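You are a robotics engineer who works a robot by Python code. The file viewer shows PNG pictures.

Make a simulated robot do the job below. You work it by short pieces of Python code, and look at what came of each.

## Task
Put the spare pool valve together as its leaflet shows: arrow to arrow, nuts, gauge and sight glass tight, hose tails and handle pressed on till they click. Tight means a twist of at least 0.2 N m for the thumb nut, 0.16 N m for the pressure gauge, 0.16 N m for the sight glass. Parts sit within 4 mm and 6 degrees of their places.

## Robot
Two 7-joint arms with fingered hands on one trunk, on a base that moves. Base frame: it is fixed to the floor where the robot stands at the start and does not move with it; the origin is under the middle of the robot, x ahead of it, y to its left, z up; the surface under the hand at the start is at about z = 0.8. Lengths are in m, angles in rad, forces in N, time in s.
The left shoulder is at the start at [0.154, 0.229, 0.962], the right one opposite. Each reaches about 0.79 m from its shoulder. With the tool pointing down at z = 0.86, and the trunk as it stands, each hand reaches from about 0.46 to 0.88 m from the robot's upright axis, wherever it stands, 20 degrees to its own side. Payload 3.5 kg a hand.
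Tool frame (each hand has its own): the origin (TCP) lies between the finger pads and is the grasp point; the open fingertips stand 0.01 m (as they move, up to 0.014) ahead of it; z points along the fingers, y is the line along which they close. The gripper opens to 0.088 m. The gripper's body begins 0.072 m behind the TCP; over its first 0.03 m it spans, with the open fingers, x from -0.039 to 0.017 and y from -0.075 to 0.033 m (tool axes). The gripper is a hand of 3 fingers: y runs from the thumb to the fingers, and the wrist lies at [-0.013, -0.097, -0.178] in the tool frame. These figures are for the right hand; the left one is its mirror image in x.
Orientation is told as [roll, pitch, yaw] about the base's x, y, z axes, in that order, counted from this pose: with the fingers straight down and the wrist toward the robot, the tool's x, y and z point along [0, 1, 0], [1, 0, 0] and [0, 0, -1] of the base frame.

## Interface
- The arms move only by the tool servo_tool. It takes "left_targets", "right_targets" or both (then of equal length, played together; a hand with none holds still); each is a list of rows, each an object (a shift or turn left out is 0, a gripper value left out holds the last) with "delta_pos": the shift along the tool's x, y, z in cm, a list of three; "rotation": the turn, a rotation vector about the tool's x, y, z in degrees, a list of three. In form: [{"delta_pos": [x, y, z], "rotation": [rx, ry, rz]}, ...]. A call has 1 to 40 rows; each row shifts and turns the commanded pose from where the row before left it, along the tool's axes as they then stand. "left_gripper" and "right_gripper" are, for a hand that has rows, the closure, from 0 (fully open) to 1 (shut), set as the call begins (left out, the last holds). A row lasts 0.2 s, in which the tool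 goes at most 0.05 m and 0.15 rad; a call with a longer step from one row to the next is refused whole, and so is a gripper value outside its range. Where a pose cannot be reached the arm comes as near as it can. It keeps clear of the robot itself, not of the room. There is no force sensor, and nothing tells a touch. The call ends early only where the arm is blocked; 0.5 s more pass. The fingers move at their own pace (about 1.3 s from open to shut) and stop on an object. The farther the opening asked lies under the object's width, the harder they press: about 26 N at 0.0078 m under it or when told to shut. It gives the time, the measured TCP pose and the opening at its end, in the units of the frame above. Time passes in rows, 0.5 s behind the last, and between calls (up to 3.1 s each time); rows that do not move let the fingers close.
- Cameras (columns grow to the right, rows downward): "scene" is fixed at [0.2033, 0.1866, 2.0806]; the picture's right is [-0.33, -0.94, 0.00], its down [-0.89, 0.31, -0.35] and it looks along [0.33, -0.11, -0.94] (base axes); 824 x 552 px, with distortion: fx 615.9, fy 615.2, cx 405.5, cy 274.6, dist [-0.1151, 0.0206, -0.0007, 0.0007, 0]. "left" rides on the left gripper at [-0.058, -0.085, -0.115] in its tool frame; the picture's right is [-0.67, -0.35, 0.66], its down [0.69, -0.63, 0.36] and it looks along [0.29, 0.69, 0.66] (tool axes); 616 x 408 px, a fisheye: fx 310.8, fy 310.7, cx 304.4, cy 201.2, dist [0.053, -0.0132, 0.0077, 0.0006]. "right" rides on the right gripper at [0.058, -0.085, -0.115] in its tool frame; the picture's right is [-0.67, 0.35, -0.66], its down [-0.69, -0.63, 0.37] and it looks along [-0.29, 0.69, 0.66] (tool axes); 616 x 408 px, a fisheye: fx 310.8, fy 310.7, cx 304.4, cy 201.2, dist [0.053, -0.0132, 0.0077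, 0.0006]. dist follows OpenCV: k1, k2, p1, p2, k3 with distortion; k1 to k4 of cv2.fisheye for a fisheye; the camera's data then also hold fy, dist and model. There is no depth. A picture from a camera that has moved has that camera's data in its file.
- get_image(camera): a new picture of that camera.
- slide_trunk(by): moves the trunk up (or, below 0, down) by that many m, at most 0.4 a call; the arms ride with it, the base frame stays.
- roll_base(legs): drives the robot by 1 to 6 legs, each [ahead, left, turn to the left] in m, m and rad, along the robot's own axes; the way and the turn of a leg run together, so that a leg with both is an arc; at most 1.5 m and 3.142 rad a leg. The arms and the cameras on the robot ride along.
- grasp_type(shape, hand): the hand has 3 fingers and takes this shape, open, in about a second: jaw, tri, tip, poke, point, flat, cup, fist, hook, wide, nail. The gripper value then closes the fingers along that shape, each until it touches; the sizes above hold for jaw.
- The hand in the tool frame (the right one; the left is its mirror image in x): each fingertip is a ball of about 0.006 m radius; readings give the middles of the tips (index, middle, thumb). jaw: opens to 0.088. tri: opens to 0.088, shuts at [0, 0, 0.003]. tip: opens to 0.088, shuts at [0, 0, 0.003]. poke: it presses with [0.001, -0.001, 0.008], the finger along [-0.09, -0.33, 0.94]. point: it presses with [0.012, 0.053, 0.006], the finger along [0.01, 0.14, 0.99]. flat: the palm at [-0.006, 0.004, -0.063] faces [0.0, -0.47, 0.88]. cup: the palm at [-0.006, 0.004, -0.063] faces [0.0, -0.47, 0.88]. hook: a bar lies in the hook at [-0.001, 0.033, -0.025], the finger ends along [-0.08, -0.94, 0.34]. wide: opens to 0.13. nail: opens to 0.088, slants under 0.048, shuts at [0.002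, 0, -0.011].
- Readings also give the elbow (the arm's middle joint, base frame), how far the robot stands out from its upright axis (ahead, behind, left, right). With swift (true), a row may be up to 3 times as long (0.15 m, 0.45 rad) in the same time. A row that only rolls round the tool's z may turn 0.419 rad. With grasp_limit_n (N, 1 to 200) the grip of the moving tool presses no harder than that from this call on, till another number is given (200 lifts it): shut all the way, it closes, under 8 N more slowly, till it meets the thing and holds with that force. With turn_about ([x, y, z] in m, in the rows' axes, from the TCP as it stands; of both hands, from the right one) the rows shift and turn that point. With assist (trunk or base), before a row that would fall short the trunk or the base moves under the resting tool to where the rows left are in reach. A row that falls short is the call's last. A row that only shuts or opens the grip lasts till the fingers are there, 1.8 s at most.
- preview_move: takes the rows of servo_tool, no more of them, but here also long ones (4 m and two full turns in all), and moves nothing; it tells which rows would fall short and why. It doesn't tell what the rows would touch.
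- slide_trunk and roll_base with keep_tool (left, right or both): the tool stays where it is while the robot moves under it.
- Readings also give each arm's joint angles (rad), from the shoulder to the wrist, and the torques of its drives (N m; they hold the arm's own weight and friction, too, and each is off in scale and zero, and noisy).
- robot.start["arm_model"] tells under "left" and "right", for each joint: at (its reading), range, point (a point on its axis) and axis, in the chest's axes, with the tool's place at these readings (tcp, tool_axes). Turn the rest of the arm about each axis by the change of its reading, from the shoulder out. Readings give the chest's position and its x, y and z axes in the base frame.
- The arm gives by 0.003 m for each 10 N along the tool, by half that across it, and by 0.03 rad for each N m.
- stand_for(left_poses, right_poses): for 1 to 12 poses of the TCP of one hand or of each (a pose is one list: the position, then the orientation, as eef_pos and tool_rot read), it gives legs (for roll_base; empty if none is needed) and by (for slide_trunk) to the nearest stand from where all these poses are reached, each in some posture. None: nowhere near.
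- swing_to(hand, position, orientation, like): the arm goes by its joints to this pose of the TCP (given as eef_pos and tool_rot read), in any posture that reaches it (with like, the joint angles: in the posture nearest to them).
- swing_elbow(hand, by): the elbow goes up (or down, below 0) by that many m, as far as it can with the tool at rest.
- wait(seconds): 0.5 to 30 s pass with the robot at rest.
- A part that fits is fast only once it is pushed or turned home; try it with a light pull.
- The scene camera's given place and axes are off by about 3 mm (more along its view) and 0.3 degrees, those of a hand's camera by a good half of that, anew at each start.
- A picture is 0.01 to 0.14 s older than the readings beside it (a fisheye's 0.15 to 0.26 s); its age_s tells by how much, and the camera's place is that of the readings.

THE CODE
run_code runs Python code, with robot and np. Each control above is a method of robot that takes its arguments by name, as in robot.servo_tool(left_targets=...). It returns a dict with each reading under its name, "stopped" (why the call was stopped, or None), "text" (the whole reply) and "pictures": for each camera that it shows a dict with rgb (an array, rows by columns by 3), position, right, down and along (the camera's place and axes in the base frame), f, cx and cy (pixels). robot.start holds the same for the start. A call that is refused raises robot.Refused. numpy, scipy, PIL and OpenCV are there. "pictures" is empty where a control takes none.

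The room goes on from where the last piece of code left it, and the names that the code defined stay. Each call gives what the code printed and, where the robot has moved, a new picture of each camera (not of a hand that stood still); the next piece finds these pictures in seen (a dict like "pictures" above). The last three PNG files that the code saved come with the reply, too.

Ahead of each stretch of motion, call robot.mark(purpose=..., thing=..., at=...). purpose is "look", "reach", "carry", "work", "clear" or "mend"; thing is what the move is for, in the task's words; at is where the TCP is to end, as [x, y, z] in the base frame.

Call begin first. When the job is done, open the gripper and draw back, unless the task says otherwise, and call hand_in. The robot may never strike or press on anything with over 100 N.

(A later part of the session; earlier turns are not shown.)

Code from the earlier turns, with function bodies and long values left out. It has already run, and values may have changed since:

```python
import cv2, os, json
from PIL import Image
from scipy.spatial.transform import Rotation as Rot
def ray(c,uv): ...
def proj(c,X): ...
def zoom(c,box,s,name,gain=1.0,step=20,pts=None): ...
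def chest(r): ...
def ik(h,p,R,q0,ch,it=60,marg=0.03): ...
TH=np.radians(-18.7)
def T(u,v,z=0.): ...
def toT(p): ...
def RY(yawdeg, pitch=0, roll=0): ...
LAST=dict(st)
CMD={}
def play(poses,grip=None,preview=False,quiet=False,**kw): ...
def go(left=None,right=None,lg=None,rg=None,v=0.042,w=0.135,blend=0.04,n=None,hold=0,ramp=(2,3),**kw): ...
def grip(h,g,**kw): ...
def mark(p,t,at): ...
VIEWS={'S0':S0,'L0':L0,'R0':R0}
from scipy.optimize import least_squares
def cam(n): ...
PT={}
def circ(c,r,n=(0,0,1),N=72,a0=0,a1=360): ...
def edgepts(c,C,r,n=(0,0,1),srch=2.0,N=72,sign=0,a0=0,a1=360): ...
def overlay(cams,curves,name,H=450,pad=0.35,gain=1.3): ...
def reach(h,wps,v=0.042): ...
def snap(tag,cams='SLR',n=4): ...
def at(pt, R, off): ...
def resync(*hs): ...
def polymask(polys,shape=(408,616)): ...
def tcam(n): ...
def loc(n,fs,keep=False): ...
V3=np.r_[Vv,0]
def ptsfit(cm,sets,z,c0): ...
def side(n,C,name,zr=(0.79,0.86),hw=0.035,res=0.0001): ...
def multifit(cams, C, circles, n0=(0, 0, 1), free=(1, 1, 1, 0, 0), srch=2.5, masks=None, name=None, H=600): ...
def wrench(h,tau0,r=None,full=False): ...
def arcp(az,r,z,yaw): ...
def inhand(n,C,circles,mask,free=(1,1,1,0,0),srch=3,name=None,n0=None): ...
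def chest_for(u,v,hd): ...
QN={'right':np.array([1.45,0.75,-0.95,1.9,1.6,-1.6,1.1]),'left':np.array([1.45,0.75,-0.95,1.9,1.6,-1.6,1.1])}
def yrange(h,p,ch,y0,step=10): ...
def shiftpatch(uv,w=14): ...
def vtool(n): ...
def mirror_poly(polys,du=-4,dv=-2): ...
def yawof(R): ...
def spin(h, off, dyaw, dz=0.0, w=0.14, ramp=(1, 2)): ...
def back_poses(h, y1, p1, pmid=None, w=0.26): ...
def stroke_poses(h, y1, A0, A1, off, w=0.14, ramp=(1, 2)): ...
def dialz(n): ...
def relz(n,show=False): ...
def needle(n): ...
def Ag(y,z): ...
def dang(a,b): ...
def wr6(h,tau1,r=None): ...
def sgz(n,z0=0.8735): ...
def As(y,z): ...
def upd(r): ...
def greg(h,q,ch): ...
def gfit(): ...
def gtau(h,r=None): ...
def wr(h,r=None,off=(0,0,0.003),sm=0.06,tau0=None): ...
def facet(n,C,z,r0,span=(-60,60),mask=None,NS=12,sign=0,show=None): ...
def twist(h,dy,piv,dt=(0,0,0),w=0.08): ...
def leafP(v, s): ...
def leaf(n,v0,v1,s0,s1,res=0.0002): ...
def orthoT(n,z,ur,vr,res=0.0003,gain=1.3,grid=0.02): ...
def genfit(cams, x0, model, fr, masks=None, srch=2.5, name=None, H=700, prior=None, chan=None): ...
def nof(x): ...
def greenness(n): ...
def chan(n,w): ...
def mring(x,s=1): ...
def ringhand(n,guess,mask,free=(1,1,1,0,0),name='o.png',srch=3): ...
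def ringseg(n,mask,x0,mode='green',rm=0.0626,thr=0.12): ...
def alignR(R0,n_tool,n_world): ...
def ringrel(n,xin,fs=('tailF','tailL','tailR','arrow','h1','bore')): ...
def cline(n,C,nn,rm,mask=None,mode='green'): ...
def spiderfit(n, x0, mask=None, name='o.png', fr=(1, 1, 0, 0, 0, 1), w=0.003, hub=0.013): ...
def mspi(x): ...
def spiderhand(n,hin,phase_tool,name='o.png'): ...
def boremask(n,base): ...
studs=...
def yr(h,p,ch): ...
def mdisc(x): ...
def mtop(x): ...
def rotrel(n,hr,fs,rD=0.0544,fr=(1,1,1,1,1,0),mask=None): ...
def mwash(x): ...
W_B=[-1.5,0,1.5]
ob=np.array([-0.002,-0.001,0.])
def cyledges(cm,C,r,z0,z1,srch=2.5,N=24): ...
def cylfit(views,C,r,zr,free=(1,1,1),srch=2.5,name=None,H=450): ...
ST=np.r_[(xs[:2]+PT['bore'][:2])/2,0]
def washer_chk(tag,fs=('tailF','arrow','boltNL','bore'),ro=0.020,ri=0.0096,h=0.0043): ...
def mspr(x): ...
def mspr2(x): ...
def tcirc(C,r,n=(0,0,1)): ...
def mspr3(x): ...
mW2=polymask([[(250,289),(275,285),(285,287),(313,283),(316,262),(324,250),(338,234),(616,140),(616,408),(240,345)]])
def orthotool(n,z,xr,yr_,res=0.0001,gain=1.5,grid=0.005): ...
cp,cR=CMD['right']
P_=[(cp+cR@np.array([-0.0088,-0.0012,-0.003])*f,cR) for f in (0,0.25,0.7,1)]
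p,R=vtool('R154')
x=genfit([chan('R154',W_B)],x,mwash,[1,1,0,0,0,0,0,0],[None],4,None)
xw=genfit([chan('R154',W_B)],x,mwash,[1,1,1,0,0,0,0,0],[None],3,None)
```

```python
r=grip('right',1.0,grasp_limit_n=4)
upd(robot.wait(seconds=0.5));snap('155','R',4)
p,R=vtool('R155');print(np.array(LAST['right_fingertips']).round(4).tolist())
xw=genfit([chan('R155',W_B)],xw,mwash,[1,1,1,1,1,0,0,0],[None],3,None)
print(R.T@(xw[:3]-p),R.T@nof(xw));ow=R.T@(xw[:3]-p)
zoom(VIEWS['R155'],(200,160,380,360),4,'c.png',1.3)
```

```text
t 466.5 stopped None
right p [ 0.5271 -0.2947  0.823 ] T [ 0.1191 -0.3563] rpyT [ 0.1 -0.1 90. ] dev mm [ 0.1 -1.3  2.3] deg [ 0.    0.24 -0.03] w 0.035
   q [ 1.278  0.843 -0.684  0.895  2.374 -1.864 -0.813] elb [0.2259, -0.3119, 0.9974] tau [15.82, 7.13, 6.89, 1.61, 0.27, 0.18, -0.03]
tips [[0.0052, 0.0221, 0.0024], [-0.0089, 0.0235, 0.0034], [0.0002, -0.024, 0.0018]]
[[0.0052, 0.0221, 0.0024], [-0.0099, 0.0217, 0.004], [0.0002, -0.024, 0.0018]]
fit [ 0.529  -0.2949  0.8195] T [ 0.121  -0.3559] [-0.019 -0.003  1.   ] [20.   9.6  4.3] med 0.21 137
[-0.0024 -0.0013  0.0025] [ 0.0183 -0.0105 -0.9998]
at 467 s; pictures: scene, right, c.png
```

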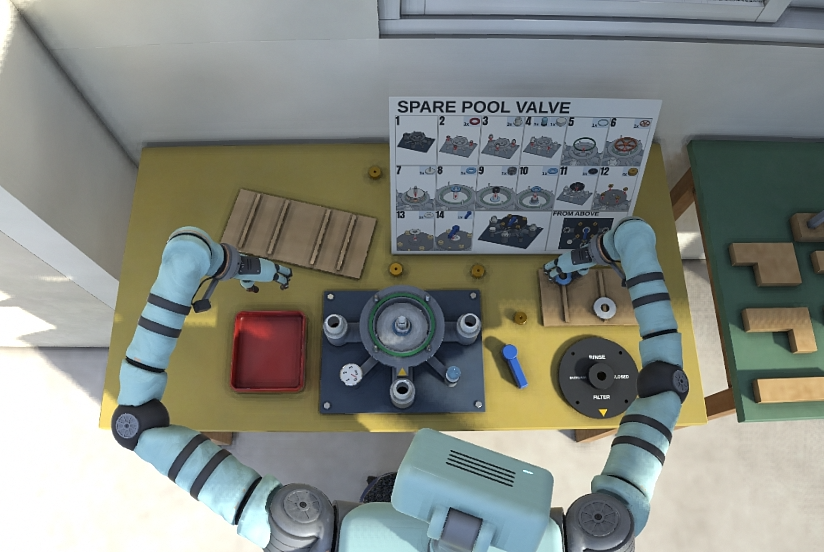

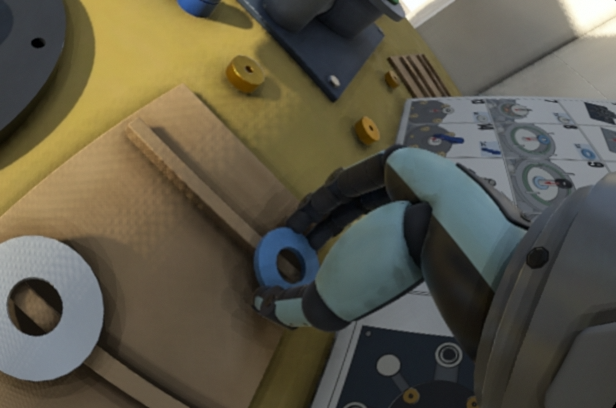

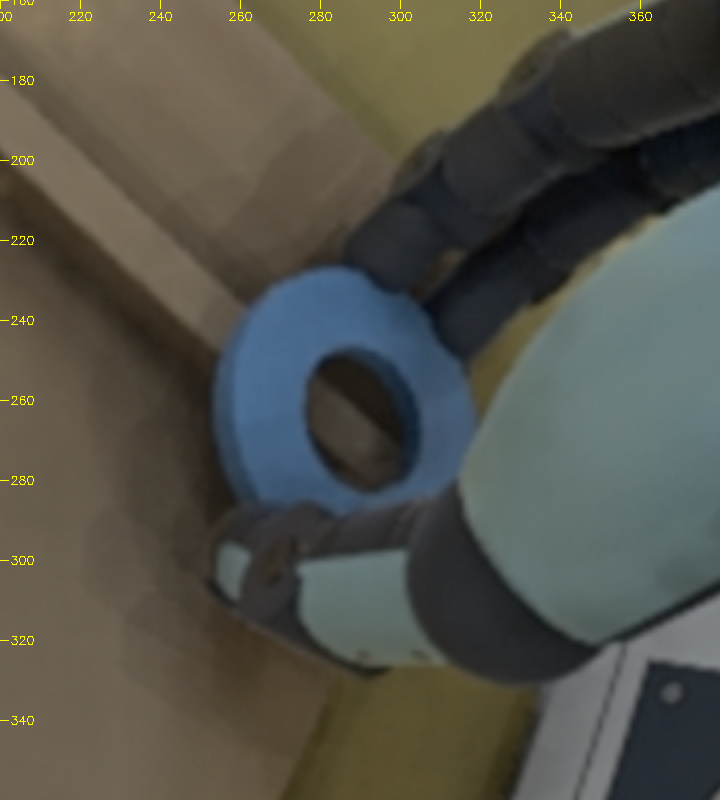

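```python
resync('right');cp,cR=CMD['right']
ow=np.array([-0.0022,-0.0014,0.002])
ph=at(np.r_[ST[:2],0.939],RY(90),ow)
w=[(cp+[0,0,0.11],None),(ph+[0,0,0.022]-0.10*V3,RY(90)),(ph+[0,0,0.018],RY(90)),(ph,RY(90))]
mark('carry','blue washer',ph)
r=go(right=w,blend=0.04)
p,R,xw=washer_chk('156',('tailF','tailL','arrow','boltNL','bore'))
```

```text
t 471.2 stopped None
right p [0.5191 0.0817 0.9419] T [-0.0091 -0.0024] rpyT [-0.1 -0.1 90. ] dev mm [-2.  -0.6  0.9] deg [ 0.04 -0.07 -0.02] w 0.0322
   q [ 1.597  0.52  -0.918  1.587  2.033 -1.497  0.148] elb [0.3179, -0.2223, 1.0395] tau [16.11, 4.09, 9.13, 0.64, 0.05, 0.26, -0.05]
R156 corr [ 0.5 -0.9  1.3] [-0.07  0.01 -0.07] {'tailF': 0.1, 'tailL': 0.4, 'arrow': 0.1, 'boltNL': 0.5, 'bore': 0.5}
  tool [0.5199 0.0827 0.9418] [-0.0087 -0.0011]
fit [0.5222 0.081  0.938 ] T [-0.0059 -0.002 ] [ 0.007 -0.016  1.   ] [20.   9.6  4.3] med 0.33 144
in hand [-0.0027 -0.0008  0.0038] [-0.0117 -0.0145 -0.9998] stem in tool [-0.0035 -0.0014  0.    ]
at 472 s; pictures: scene, right, a.png
```

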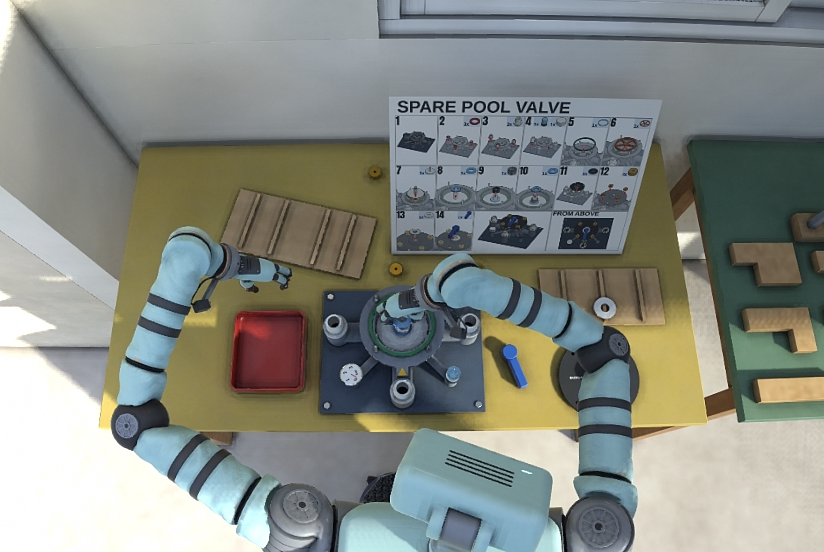

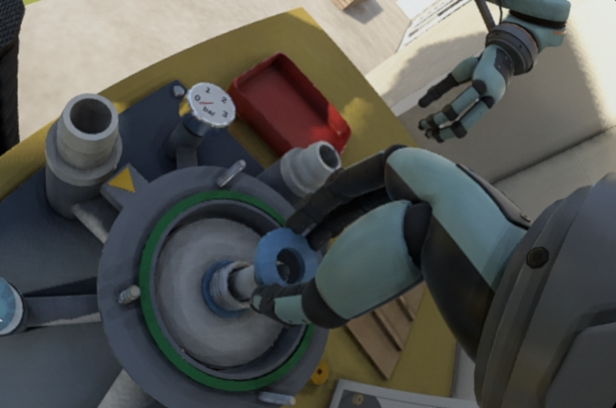

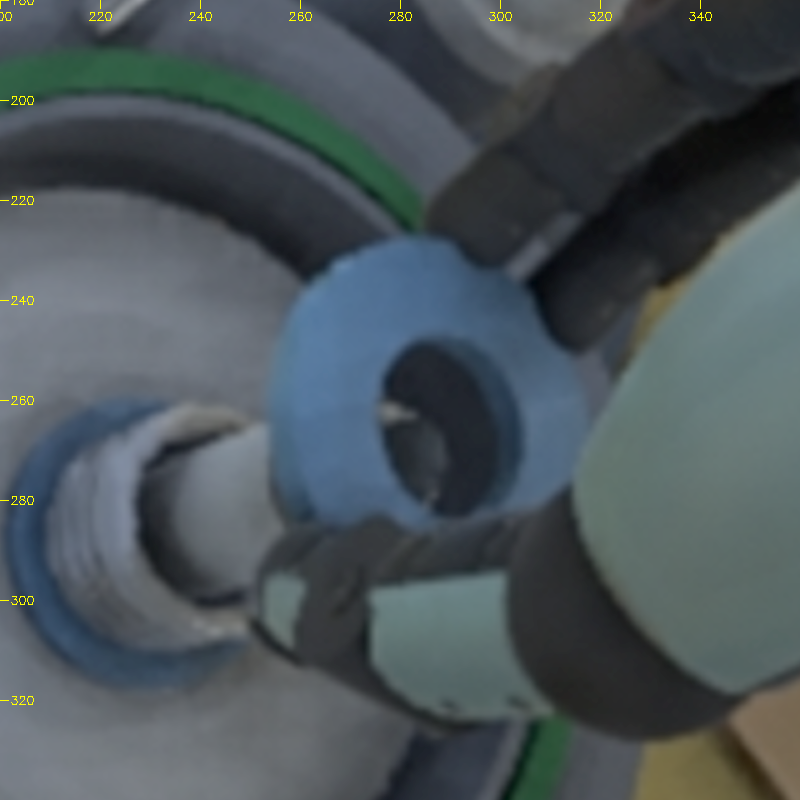

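```python
resync('right');cp,cR=CMD['right']
d=R@np.array([-0.001,-0.0002,0]);d[2]=-0.018
mark('carry','blue washer',cp+d+[0,0,-0.02])
r=go(right=[(cp+d*[1,1,0.3],RY(90)),(cp+d,RY(90))],v=0.008,blend=0.004)
p,R,xw=washer_chk('157')
```

```text
t 473.2 stopped None
right p [0.521  0.0811 0.9221] T [-0.0071 -0.0023] rpyT [ 0.1 -0.1 90. ] dev mm [ 1.   0.1 -1.9] deg [ 0.07  0.04 -0.02] w 0.0321
   q [ 1.559  0.51  -0.93   1.583  1.993 -1.473  0.122] elb [0.3135, -0.2196, 1.0283] tau [15.32, 4.16, 9.27, 1.12, 0.06, 0.33, -0.04]
R157 corr [-0.3 -1.2  0.5] [-0.14 -0.04 -0.06] {'tailF': 0.3, 'arrow': 0.1, 'boltNL': 0.8, 'bore': 0.1}
  tool [0.5216 0.0826 0.9217] [-0.0071 -0.0007]
fit [0.5232 0.0804 0.9188] T [-0.0049 -0.0023] [-0.    -0.008  1.   ] [20.   9.6  4.3] med 0.2 105
in hand [-0.0022 -0.0016  0.0029] [-0.0043 -0.0097 -0.9999] stem in tool [-0.0018 -0.0018  0.    ]
at 474 s; pictures: scene, right, a.png
```

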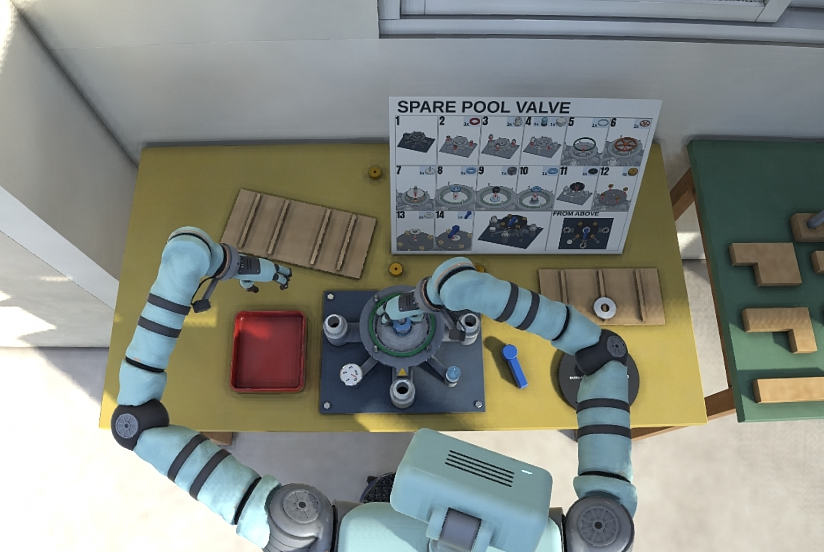

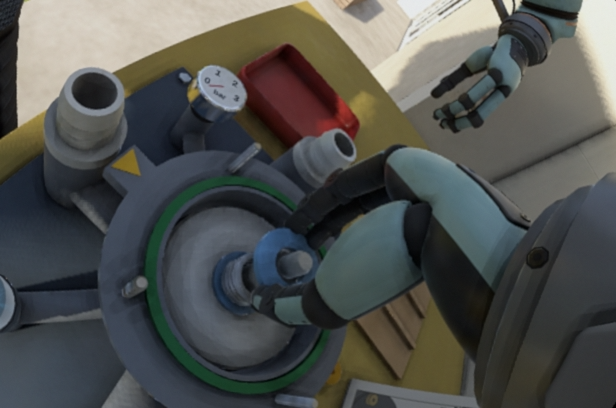

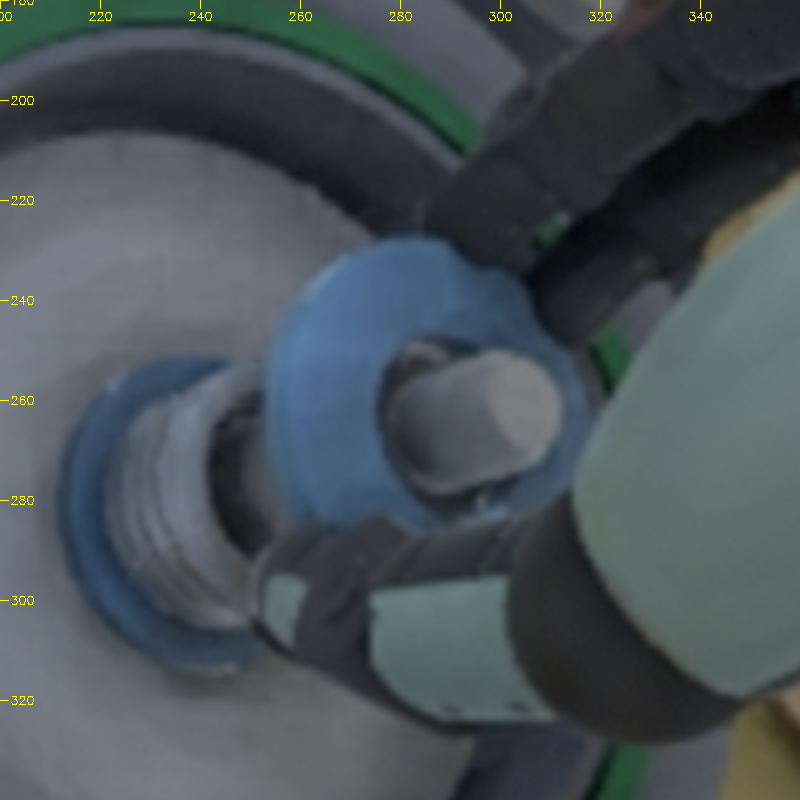

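```python
resync('right');cp,cR=CMD['right']
zs=[0.002,0.005,0.008,0.013,0.018,0.021,0.022]
r=play({'right':[(cp-[0,0,z],cR) for z in zs]})
p,R,xw=washer_chk('158')
```

```text
t 475.4 stopped None
right p [0.5204 0.0803 0.9019] T [-0.0074 -0.0033] rpyT [-0.1 -0.1 90. ] dev mm [-1.1 -1.1  1.8] deg [-0.01 -0.06 -0.03] w 0.0325
   q [ 1.517  0.499 -0.941  1.587  1.95  -1.447  0.098] elb [0.3098, -0.2185, 1.0132] tau [15.05, 4.05, 9.05, 0.98, 0.04, 0.4, -0.08]
R158 corr [ 0.1 -1.9  0.4] [-0.09 -0.08 -0.1 ] {'tailF': 0.3, 'arrow': 0.2, 'boltNL': 0.7, 'bore': 0.1}
  tool [0.5215 0.0822 0.9001] [-0.0071 -0.0011]
fit [0.5253 0.0825 0.8938] T [-0.0035  0.0004] [-0.061 -0.018  0.998] [20.   9.6  4.3] med 0.28 82
in hand [-0.0036  0.0015  0.0063] [ 0.052  -0.0394 -0.9979] stem in tool [-0.0018 -0.0015  0.    ]
at 476 s; pictures: scene, right, a.png
```

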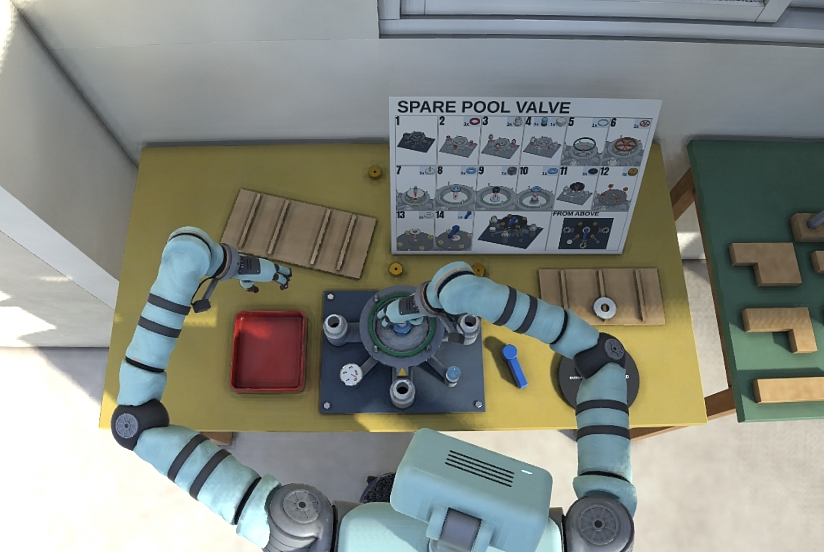

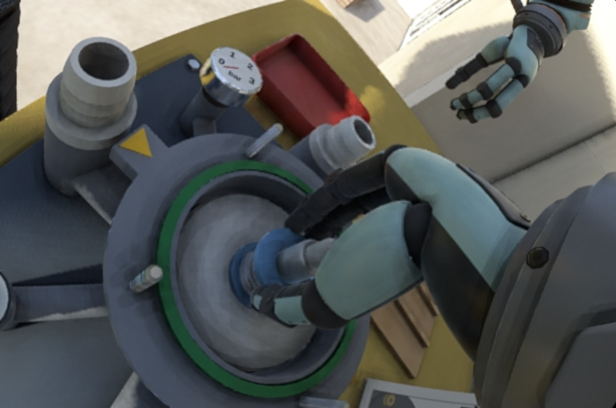

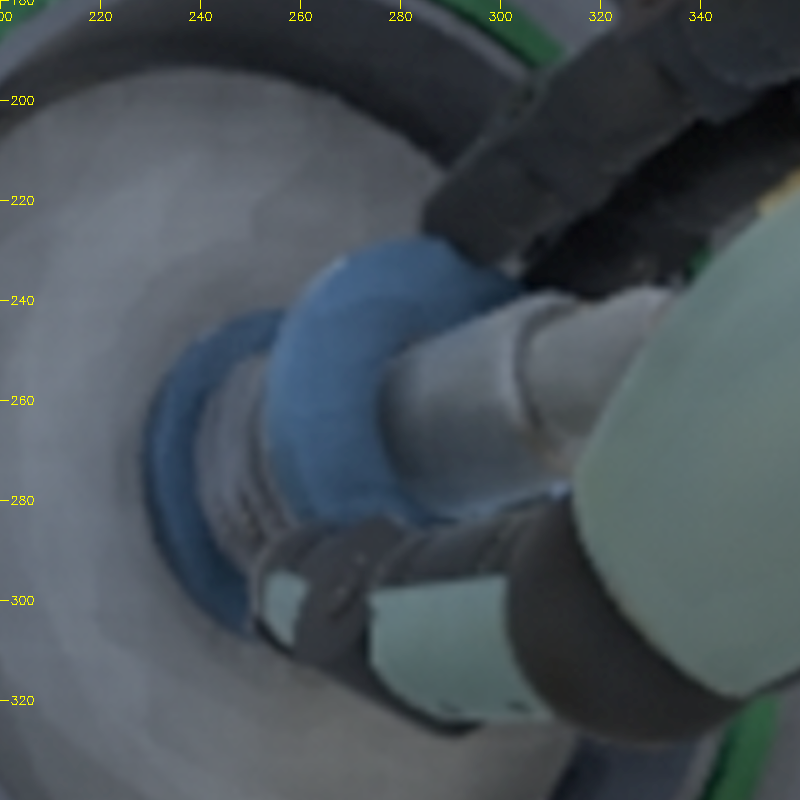

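```python
mark('clear','blue washer',CMD['right'][0])
r=grip('right',0.40,quiet=True)
upd(robot.wait(seconds=0.5));snap('159','SLR',4)
for k in ['lidhole','lidFL','lidFR','lidNL','lidNR','lidarrow','arrow']:print(k,toT(PT[k]))
LH=PT['lidhole']
for n in VIEWS:
    if n[0]!='S':
        cm=cam(n);d=LH-cm['position']
        if d@cm['along']>0.03:
            uv=proj(cm,LH)
            if 40<uv[0]<576 and 40<uv[1]<368 and np.linalg.norm(d)<0.35:print(n,uv.round(),np.linalg.norm(d).round(2),end='; ')
Image.fromarray(np.hstack([orthoT('S149',0.81,(-0.2,-0.01),(-0.51,-0.32),0.0003),orthoT('R133',0.81,(-0.2,-0.01),(-0.51,-0.32),0.0003)])).save('b.png')
zoom(VIEWS['R159'],(200,180,360,340),5,'a.png',1.3)
```

```text
tips [[0.0049, 0.032, 0.0026], [-0.0091, 0.032, 0.0026], [-0.0002, -0.0327, 0.0029]]
lidhole [-0.1043 -0.4149  0.8249]
lidFL [-0.0527 -0.3635  0.8101]
lidFR [-0.0527 -0.4671  0.8101]
lidNL [-0.1564 -0.363   0.8109]
lidNR [-0.1568 -0.4657  0.8134]
lidarrow [-0.1769 -0.4146  0.8122]
arrow [-0.1021 -0.0022  0.8835]
R38 [179.  62.] 0.24; R123 [192. 308.] 0.31;
at 478 s; pictures: scene, right, b.png, a.png
```

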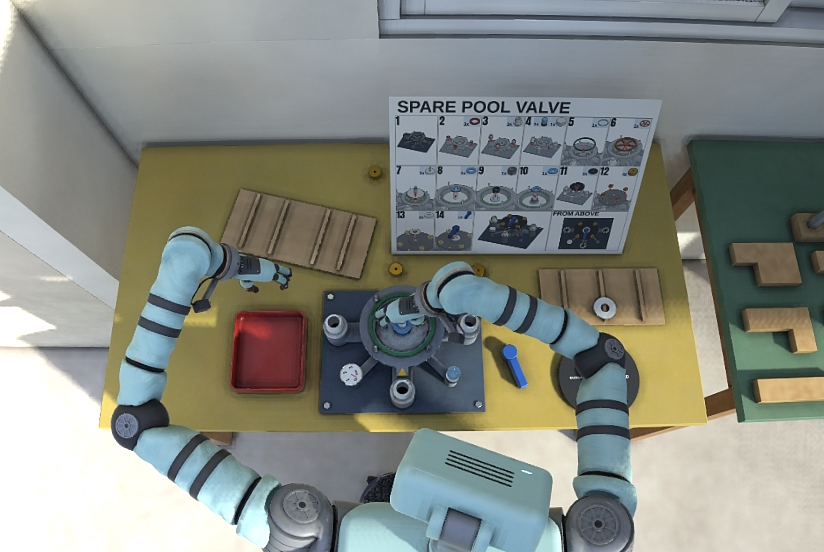

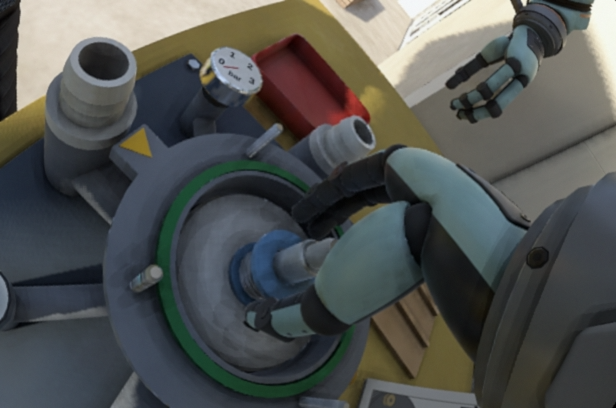

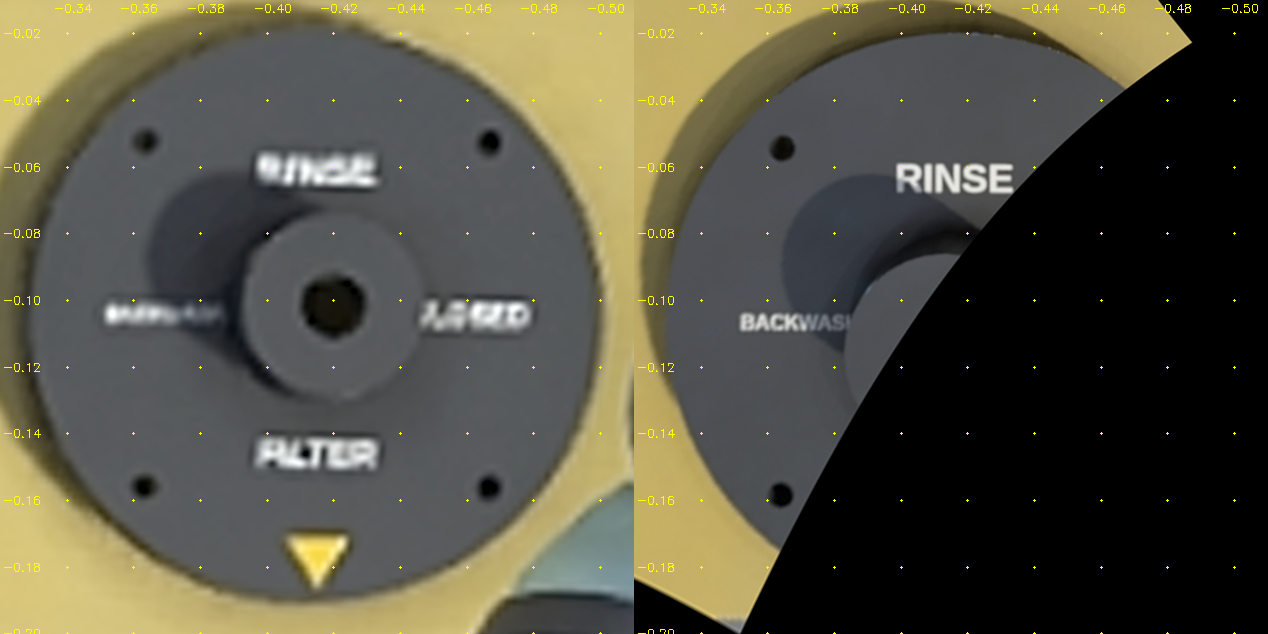

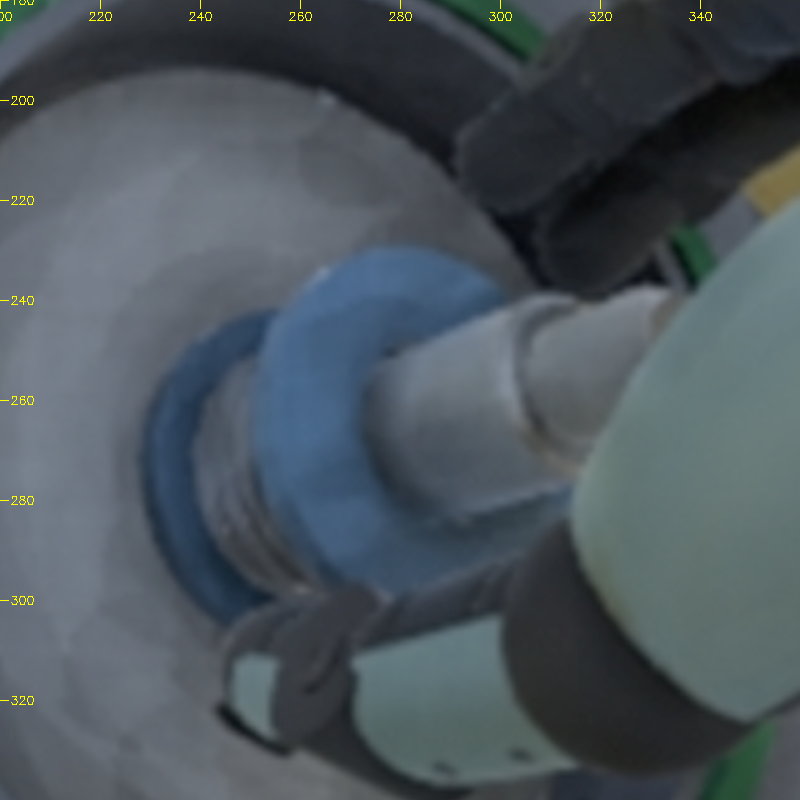

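```python
resync('right');cp,cR=CMD['right']
LC=T(-0.1046,-0.415,0.8246)
for y in (45,60,75,90):
    ph=at(np.r_[LC[:2],0.85],RY(y),ob)
    w=[(cp+[0,0,0.07],None),(T(-0.03,-0.2,0.965),RY((90+y)/2)),(ph+[0,0,0.05],RY(y)),(ph,RY(y)),(ph-[0,0,0.03],RY(y)),(ph+[0,0,0.11],RY(y)),(np.r_[ST[:2],0.97],RY(y)),(np.r_[ST[:2],0.905],RY(y))]
    reach('right',w)
    q,e=ik('right',ph-[0,0,0.03],RY(y),QN['right'],chest(LAST),100);print(y,q.round(2),e)
print([j['range'] for j in robot.start['arm_model']['right']['joints']] if 'joints' in robot.start['arm_model']['right'] else robot.start['arm_model']['right'].keys())
```

```text
every row is in reach
45 [ 0.33  1.9  -0.53  2.19  2.05 -0.48 -0.36] 1.3621428953891357e-05
every row is in reach
60 [ 0.29  1.79 -0.41  2.09  2.32 -0.75 -0.7 ] 3.8691005667169385e-06
every row is in reach
75 [ 0.36  1.66 -0.38  1.99  2.43 -1.08 -0.84] 2.9722774856259263e-06
every row is in reach
90 [ 0.47  1.55 -0.4   1.91  2.51 -1.39 -0.92] 6.918515024545077e-06
dict_keys(['at', 'range', 'point', 'axis', 'slides', 'tcp', 'tool_axes'])
at 478 s; pictures: scene
```

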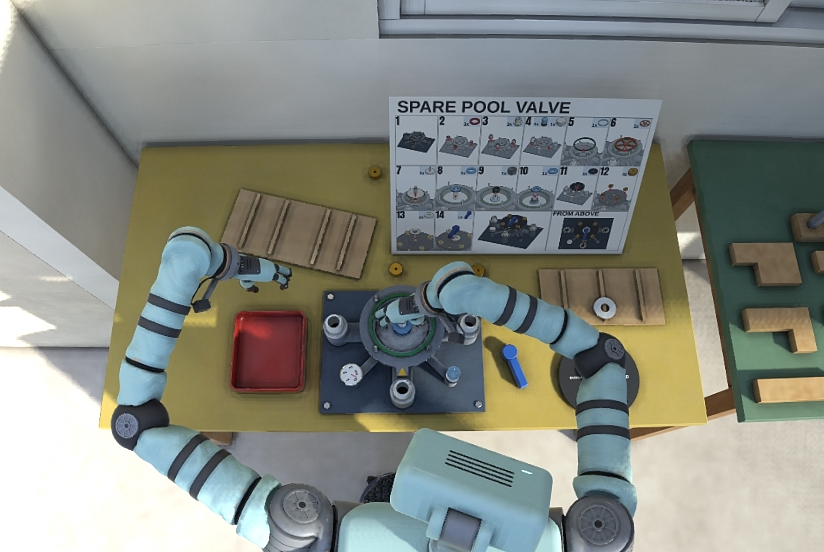

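```python
y=90
ph=at(np.r_[LC[:2],0.848],RY(y),[-0.0015,-0.001,0])
w=[(cp+[0,0,0.07],None),(T(-0.04,-0.2,0.965),RY(y)),(ph+[0,0,0.05],RY(y)),(ph,RY(y))]
mark('reach','lid',ph)
r=go(right=w,blend=0.03,rg=0.19)
upd(robot.wait(seconds=0.5));snap('160','SLR',4)
zoom(VIEWS['L160'],(270,0,400,120),7,'c.png',1.3)
zoom(VIEWS['R160'],(60,140,400,408),3,'a.png',1.6)
```

```text
t 481.9 stopped None
right p [ 0.2964 -0.2771  0.8465] T [-0.105  -0.4136] rpyT [ 0.1 -0.1 90. ] dev mm [ 1.1  0.  -1.5] deg [ 0.07  0.04 -0.02] w 0.0716
   q [ 0.452  1.583 -0.283  1.944  2.574 -1.452 -0.84 ] elb [-0.0084, -0.3795, 1.0555] tau [7.23, 10.35, 8.75, 0.2, 0.23, 0.19, 0.0]
at 482 s; pictures: scene, right, c.png, a.png
```

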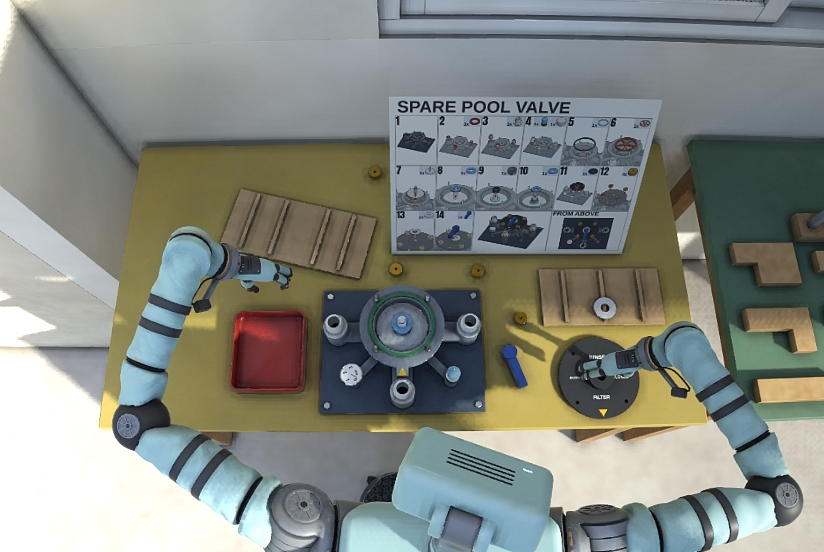

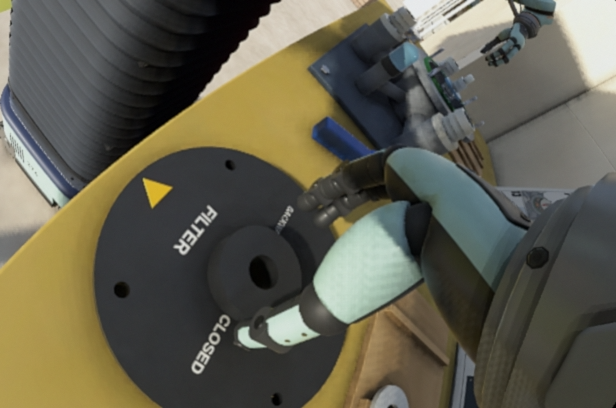

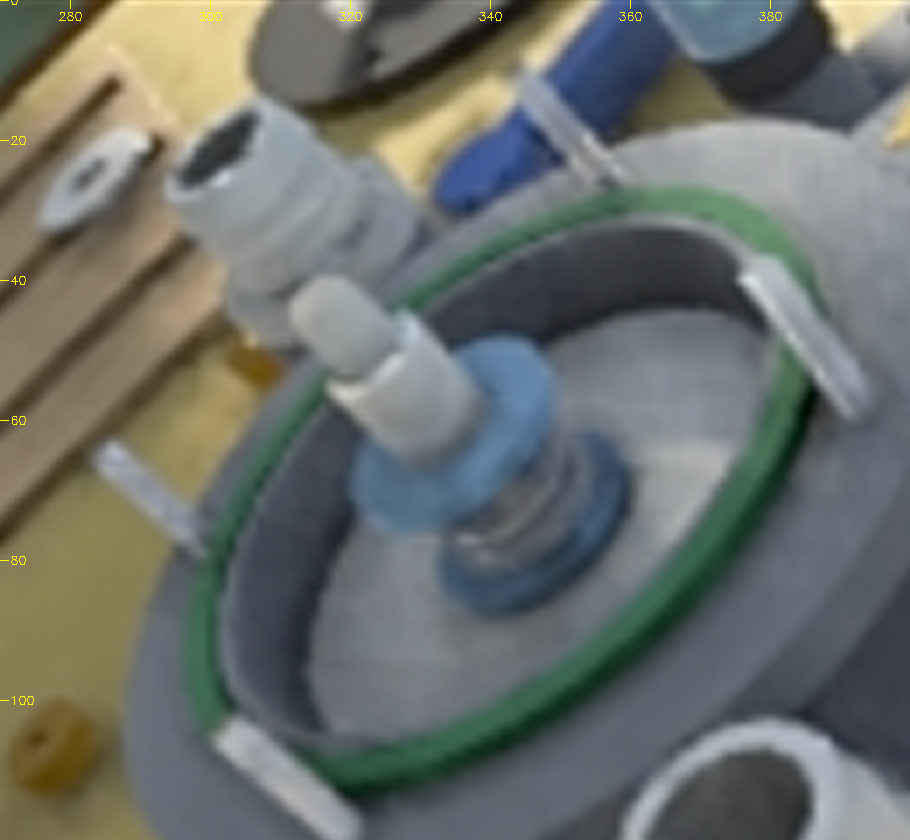

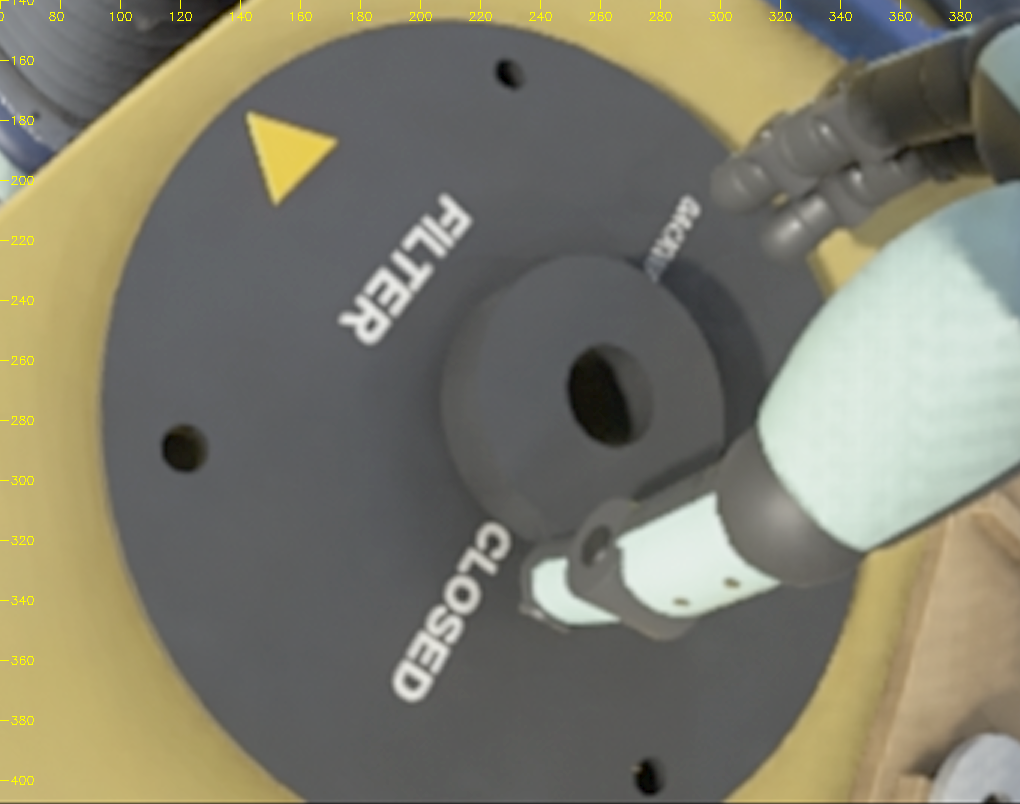

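```python
def partfit(cams,x0,model,fr,masks=None,srch=2.5,name=None,H=800,pr=True):
    # model(x)-> list of (centre,n,r,sign,a0,a1) world circles; arcs counted from the side facing the camera
    x=np.array(x0,float);fr=np.array(fr,bool)
    for it in range(5):
        cs=model(x);E=[]
        for j,cm in enumerate(cams):
            for i,(C,n,r,sg,a0,a1) in enumerate(cs):
                dv=np.array(cm['position'])-C;e1=np.cross([0,1,0],n);e1/=np.linalg.norm(e1);e2=np.cross(n,e1);az=np.degrees(np.arctan2(dv@e2,dv@e1))
                e=edgepts(cm,C,r,n,srch if it<2 else min(srch,1.3),max(10,int((a1-a0)/(3 if r>0.02 else 8))),sg,az+a0,az+a1)
                if len(e) and masks and masks[j] is not None:
                    ei=np.round(e).astype(int);e=e[masks[j][ei[:,1],ei[:,0]]>0]
                if len(e):E.append((np.array(cm['position']),ray(cm,e),i,np.linalg.norm(dv)/cm['f']))
        def res(y,split=False):
            z=x.copy();z[fr]=y;cs=model(z);o=[]
            for p,d,i,px in E:
                cc,n,r=cs[i][:3];t=((cc-p)@n)/(d@n);q=p+d*t[:,None]-cc;rad=np.linalg.norm(q,axis=1);rh=q/rad[:,None]
                tg=np.cross(n,rh);m=np.cross(d,tg);m/=np.linalg.norm(m,axis=1,keepdims=True)
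                o.append((rad-r)*np.abs((rh*m).sum(1))/px)
            return o if split else np.concatenate(o)
        s=least_squares(res,x[fr],x_scale=1e-3,loss='cauchy',f_scale=0.35);x[fr]=s.x
    if pr:print('med',np.median(np.abs(s.fun)).round(2),[(E[k][2],len(o),round(float(np.median(np.abs(o))),2)) for k,o in enumerate(res(s.x,True))])
    if name:overlay(cams,[circ(C,r,n,72 if r>0.02 else 20) for C,n,r,*_ in model(x)],name,H,0.03,1.6)
    return x
def lidR(x):return Rot.from_rotvec([x[3]*10,x[4]*10,0]).as_matrix()@Rot.from_euler('z',TH+x[5]*10).as_matrix()
def mlid(x):
    C=x[:3];R=lidR(x);n=R[:,2];rp,rh,rr,rb,hb,rc=x[6:12];o=[]
    for a in(45,135,225,315):o.append((C+R@np.array([np.cos(np.radians(a)),np.sin(np.radians(a)),0])*rp,n,rh,1,0,360))
    o+=[(C,n,rr,1,60,300),(C+hb*n,n,rc,1,0,360),(C+hb*n,n,rb,0,100,260),(C,n,rb,0,-70,70)]
    return o
mLid=polymask([[(230,322),(262,304),(298,300),(310,280),(312,260),(330,228),(305,230),(295,200),(310,178),(400,140),(616,140),(616,408),(480,408),(350,335),(280,358),(232,352)]])
xl=np.r_[LC[:2],0.810,0,0,0,0.0733,0.0036,0.0862,0.027,0.0145,0.0096]
xl=partfit([cam('R160')],xl,mlid,[1,1,1,0,0,1,0,0,0,0,0,0],[mLid],4)
xl=partfit([cam('R160')],xl,mlid,[1,1,1,0,0,1,0,1,1,1,1,1],[mLid],3,'a.png')
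p,R=vtool('R160');print(toT(xl[:3]),np.degrees(xl[3:6]*10),(xl[6:]*1e3).round(2),R.T@(xl[:3]-p))
xl2=partfit([cam('S149')],xl,mlid,[1,1,0,0,0,1,1,1,1,0,0,0],None,2);print(toT(xl2[:3]),np.degrees(xl2[3:6]*10),(xl2[6:]*1e3).round(2))
```

```text
med 0.31 [(1, 45, 0.2), (2, 45, 0.47), (3, 38, 0.23), (4, 38, 0.33), (5, 45, 0.21), (6, 40, 0.43), (7, 27, 0.35)]
med 0.16 [(1, 45, 0.13), (2, 45, 0.11), (3, 35, 0.16), (4, 40, 0.16), (5, 45, 0.16), (6, 41, 0.21), (7, 29, 0.17)]
[-0.1043 -0.4152  0.8122] [ 0.      0.     -0.2552] [73.3   3.77 86.14 27.14 15.03  9.64] [ 0.0006 -0.0032  0.0352]
med 0.09 [(0, 45, 0.09), (1, 45, 0.1), (2, 45, 0.08), (3, 45, 0.09), (4, 58, 0.09), (5, 45, 0.1), (6, 50, 0.09), (7, 24, 0.33)]
[-0.1047 -0.4143  0.8122] [ 0.      0.     -0.1784] [73.07  3.43 85.81 27.14 15.03  9.64]
at 482 s; pictures: a.png
```

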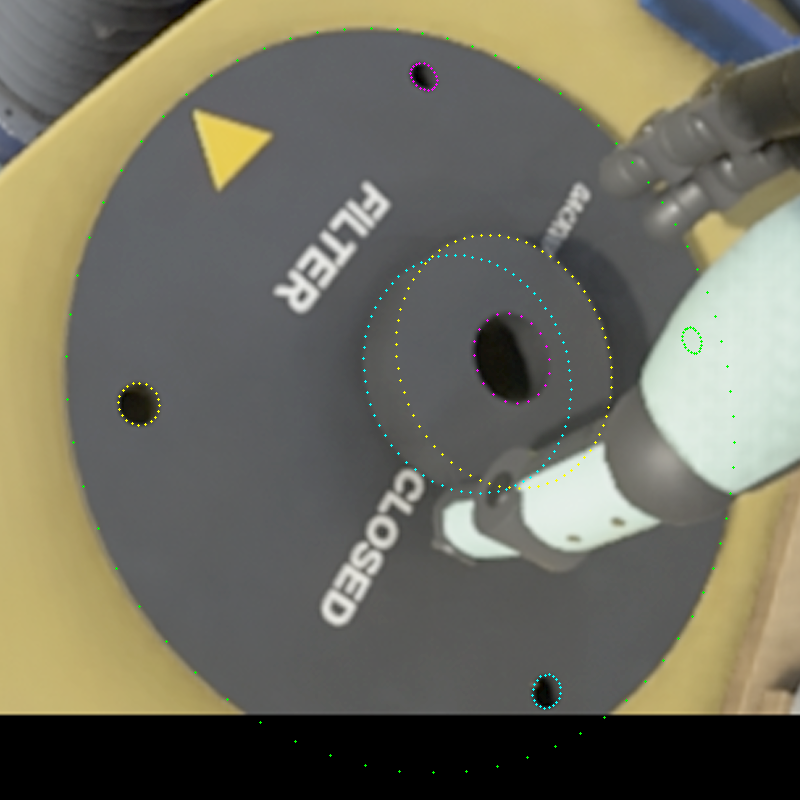

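```python
LIDG=xl[6:].copy()
resync('right');cp,cR=CMD['right'];d=cR@np.array([0.0021,-0.0022,0.0235])
mark('reach','lid',cp+d)
r=go(right=[(cp+d*[1,1,0.35],RY(90)),(cp+d,RY(90))],v=0.012,blend=0.005)
upd(robot.wait(seconds=0.5));snap('161','R',4)
p,R=vtool('R161')
xl=partfit([cam('R161')],xl,mlid,[1,1,1,0,0,1,0,0,0,0,0,0],[mLid],4,'a.png')
print(toT(xl[:3]),np.degrees(xl[3:6]*10),R.T@(xl[:3]-p))
tau_free=np.array(LAST['right_joint torques'])
```

```text
t 483.7 stopped None
right p [ 0.2949 -0.279   0.8232] T [-0.1058 -0.4159] rpyT [ 0.1 -0.2 90. ] dev mm [ 0.3 -1.1 -0.2] deg [ 0.18 -0.   -0.02] w 0.0716
   q [ 0.415  1.543 -0.298  1.932  2.517 -1.426 -0.876] elb [-0.0131, -0.3801, 1.0456] tau [6.39, 10.94, 9.06, 0.46, 0.22, 0.23, -0.06]
med 0.12 [(1, 45, 0.18), (2, 45, 0.19), (3, 30, 0.09), (4, 37, 0.14), (5, 35, 0.11), (6, 8, 0.21), (7, 18, 0.09)]
[-0.1039 -0.4162  0.8126] [ 0.      0.     -0.2551] [-0.0019 -0.0004  0.0104]
at 484 s; pictures: scene, right, a.png
```

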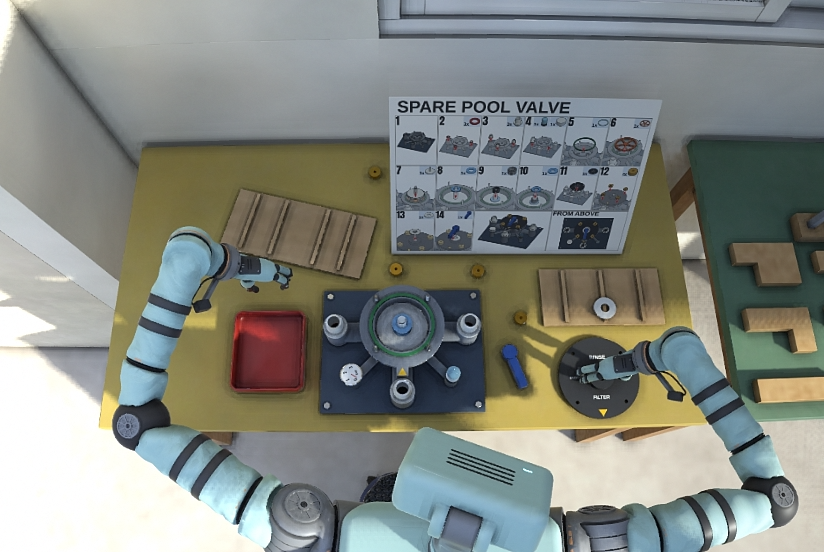

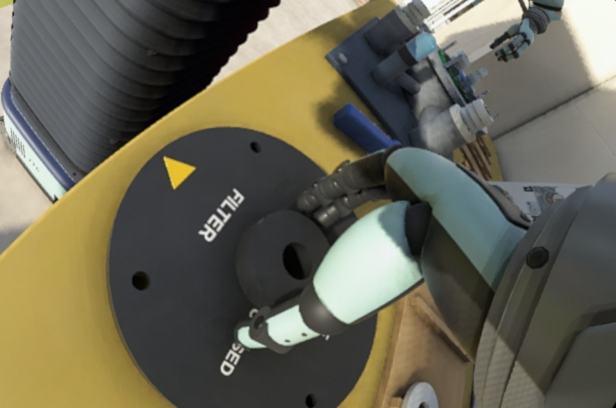

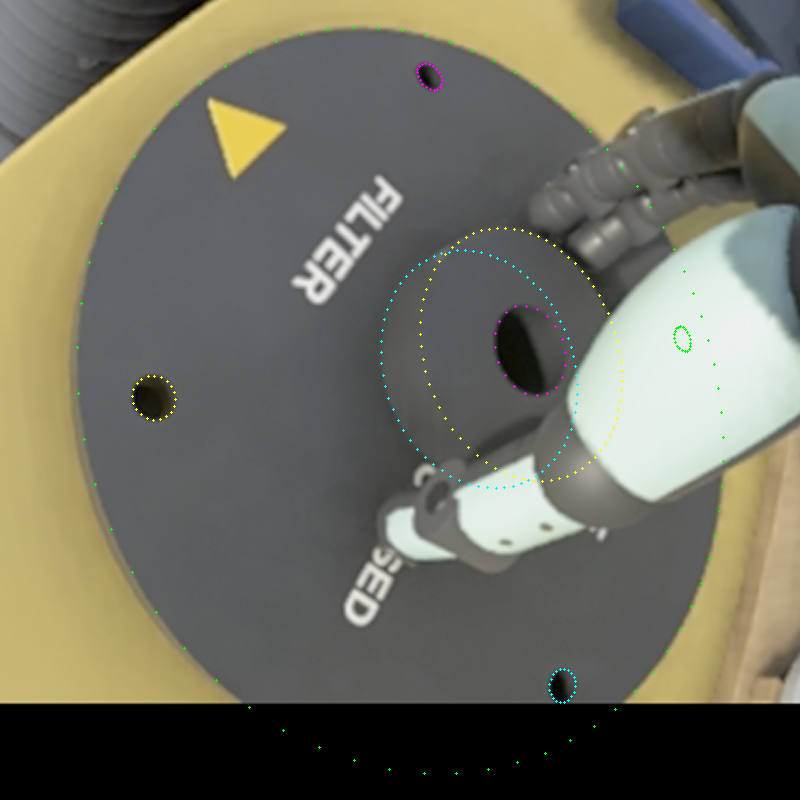

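```python
r=grip('right',1.0,grasp_limit_n=20)
upd(robot.wait(seconds=0.5));snap('162','R',4)
p,R=vtool('R162');print(np.array(LAST['right_fingertips']).round(4).tolist())
xl=partfit([cam('R162')],xl,mlid,[1,1,1,1,1,1,0,0,0,0,0,0],[mLid],3,None)
print(toT(xl[:3]),np.degrees(xl[3:6]*10),R.T@(xl[:3]-p))
for n in('L140','L149','L160'):loc(n,['tailL','tailR','arrow','boltNL','boltFL','bore'])
loc('R159',['tailF','arrow','boltNL','bore'])
SD={}
for k,vs in (('NL',['R136','R139','R146','R148','R157','L160','L149']),('NR',['R136','R139','R146','R148','R157','L160','L149']),('FR',['R136','R146','R156','L160','L149']),('FL',['L160','L149','L133'])):
    print(k,end=' ');SD[k]=cylfit(vs,studs[k],0.003,[(0.890,0.905)]*len(vs),srch=3,name='s%s.png'%k,H=300)
```

```text
t 485.7 stopped None
right p [ 0.2947 -0.2789  0.8232] T [-0.1061 -0.4159] rpyT [ 0.1 -0.2 90. ] dev mm [ 0.1 -1.  -0.2] deg [ 0.18 -0.   -0.02] w 0.0452
   q [ 0.414  1.543 -0.297  1.932  2.517 -1.424 -0.876] elb [-0.0131, -0.3801, 1.0456] tau [6.86, 11.08, 9.23, 0.38, 0.31, 0.29, -0.07]
tips [[0.0049, 0.0265, 0.0035], [-0.009, 0.0286, 0.0033], [0.0, -0.0296, 0.0033]]
[[0.0047, 0.0272, 0.0033], [-0.0103, 0.0281, 0.0026], [0.0, -0.0296, 0.0033]]
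med 0.11 [(1, 45, 0.1), (2, 41, 0.12), (3, 26, 0.09), (4, 37, 0.11), (5, 33, 0.19), (6, 8, 0.42), (7, 18, 0.1)]
[-0.1035 -0.4174  0.8126] [-0.1158  0.0164 -0.0987] [-0.0025 -0.0015  0.0104]
L140 corr [-0.6  0.  -0.6] [ 0.05 -0.04 -0.01] {'tailL': 0.7, 'tailR': 0.7, 'arrow': 0.2, 'boltNL': 0.6, 'boltFL': 0.8, 'bore': 2.8}
  tool [0.6566 0.3021 0.9664] [0.0505 0.2505]
L149 corr [-1.5  0.5 -1.5] [ 0.03 -0.05 -0.03] {'tailL': 0.9, 'tailR': 1.0, 'arrow': 0.2, 'boltNL': 0.5, 'boltFL': 0.7, 'bore': 3.6}
  tool [0.6567 0.3023 0.9659] [0.0505 0.2508]
L160 corr [-1.4 -1.  -0.5] [ 0.07 -0.06 -0.06] {'tailL': 0.8, 'tailR': 0.8, 'arrow': 0.4, 'boltNL': 0.5, 'boltFL': 0.8, 'bore': 2.7}
  tool [0.6565 0.3022 0.9664] [0.0503 0.2505]
R159 corr [ 0.  -1.9  0.4] [-0.1  -0.07 -0.1 ] {'tailF': 0.3, 'arrow': 0.2, 'boltNL': 0.7, 'bore': 0.1}
  tool [0.5214 0.0823 0.9001] [-0.0071 -0.001 ]
NL cyl [0.4889 0.1415] T [-0.0569  0.0446] r 2.82 med 0.27 336
NR cyl [0.4571 0.0473] T [-0.0569 -0.0548] r 3.02 med 0.22 338
FR cyl [0.5552 0.014 ] T [ 0.0468 -0.0549] r 3.06 med 0.1 240
FL cyl [0.589  0.1134] T [0.0469 0.0501] r 3.09 med 0.1 146
at 486 s; pictures: scene, right, sNR.png, sFR.png, sFL.png
```

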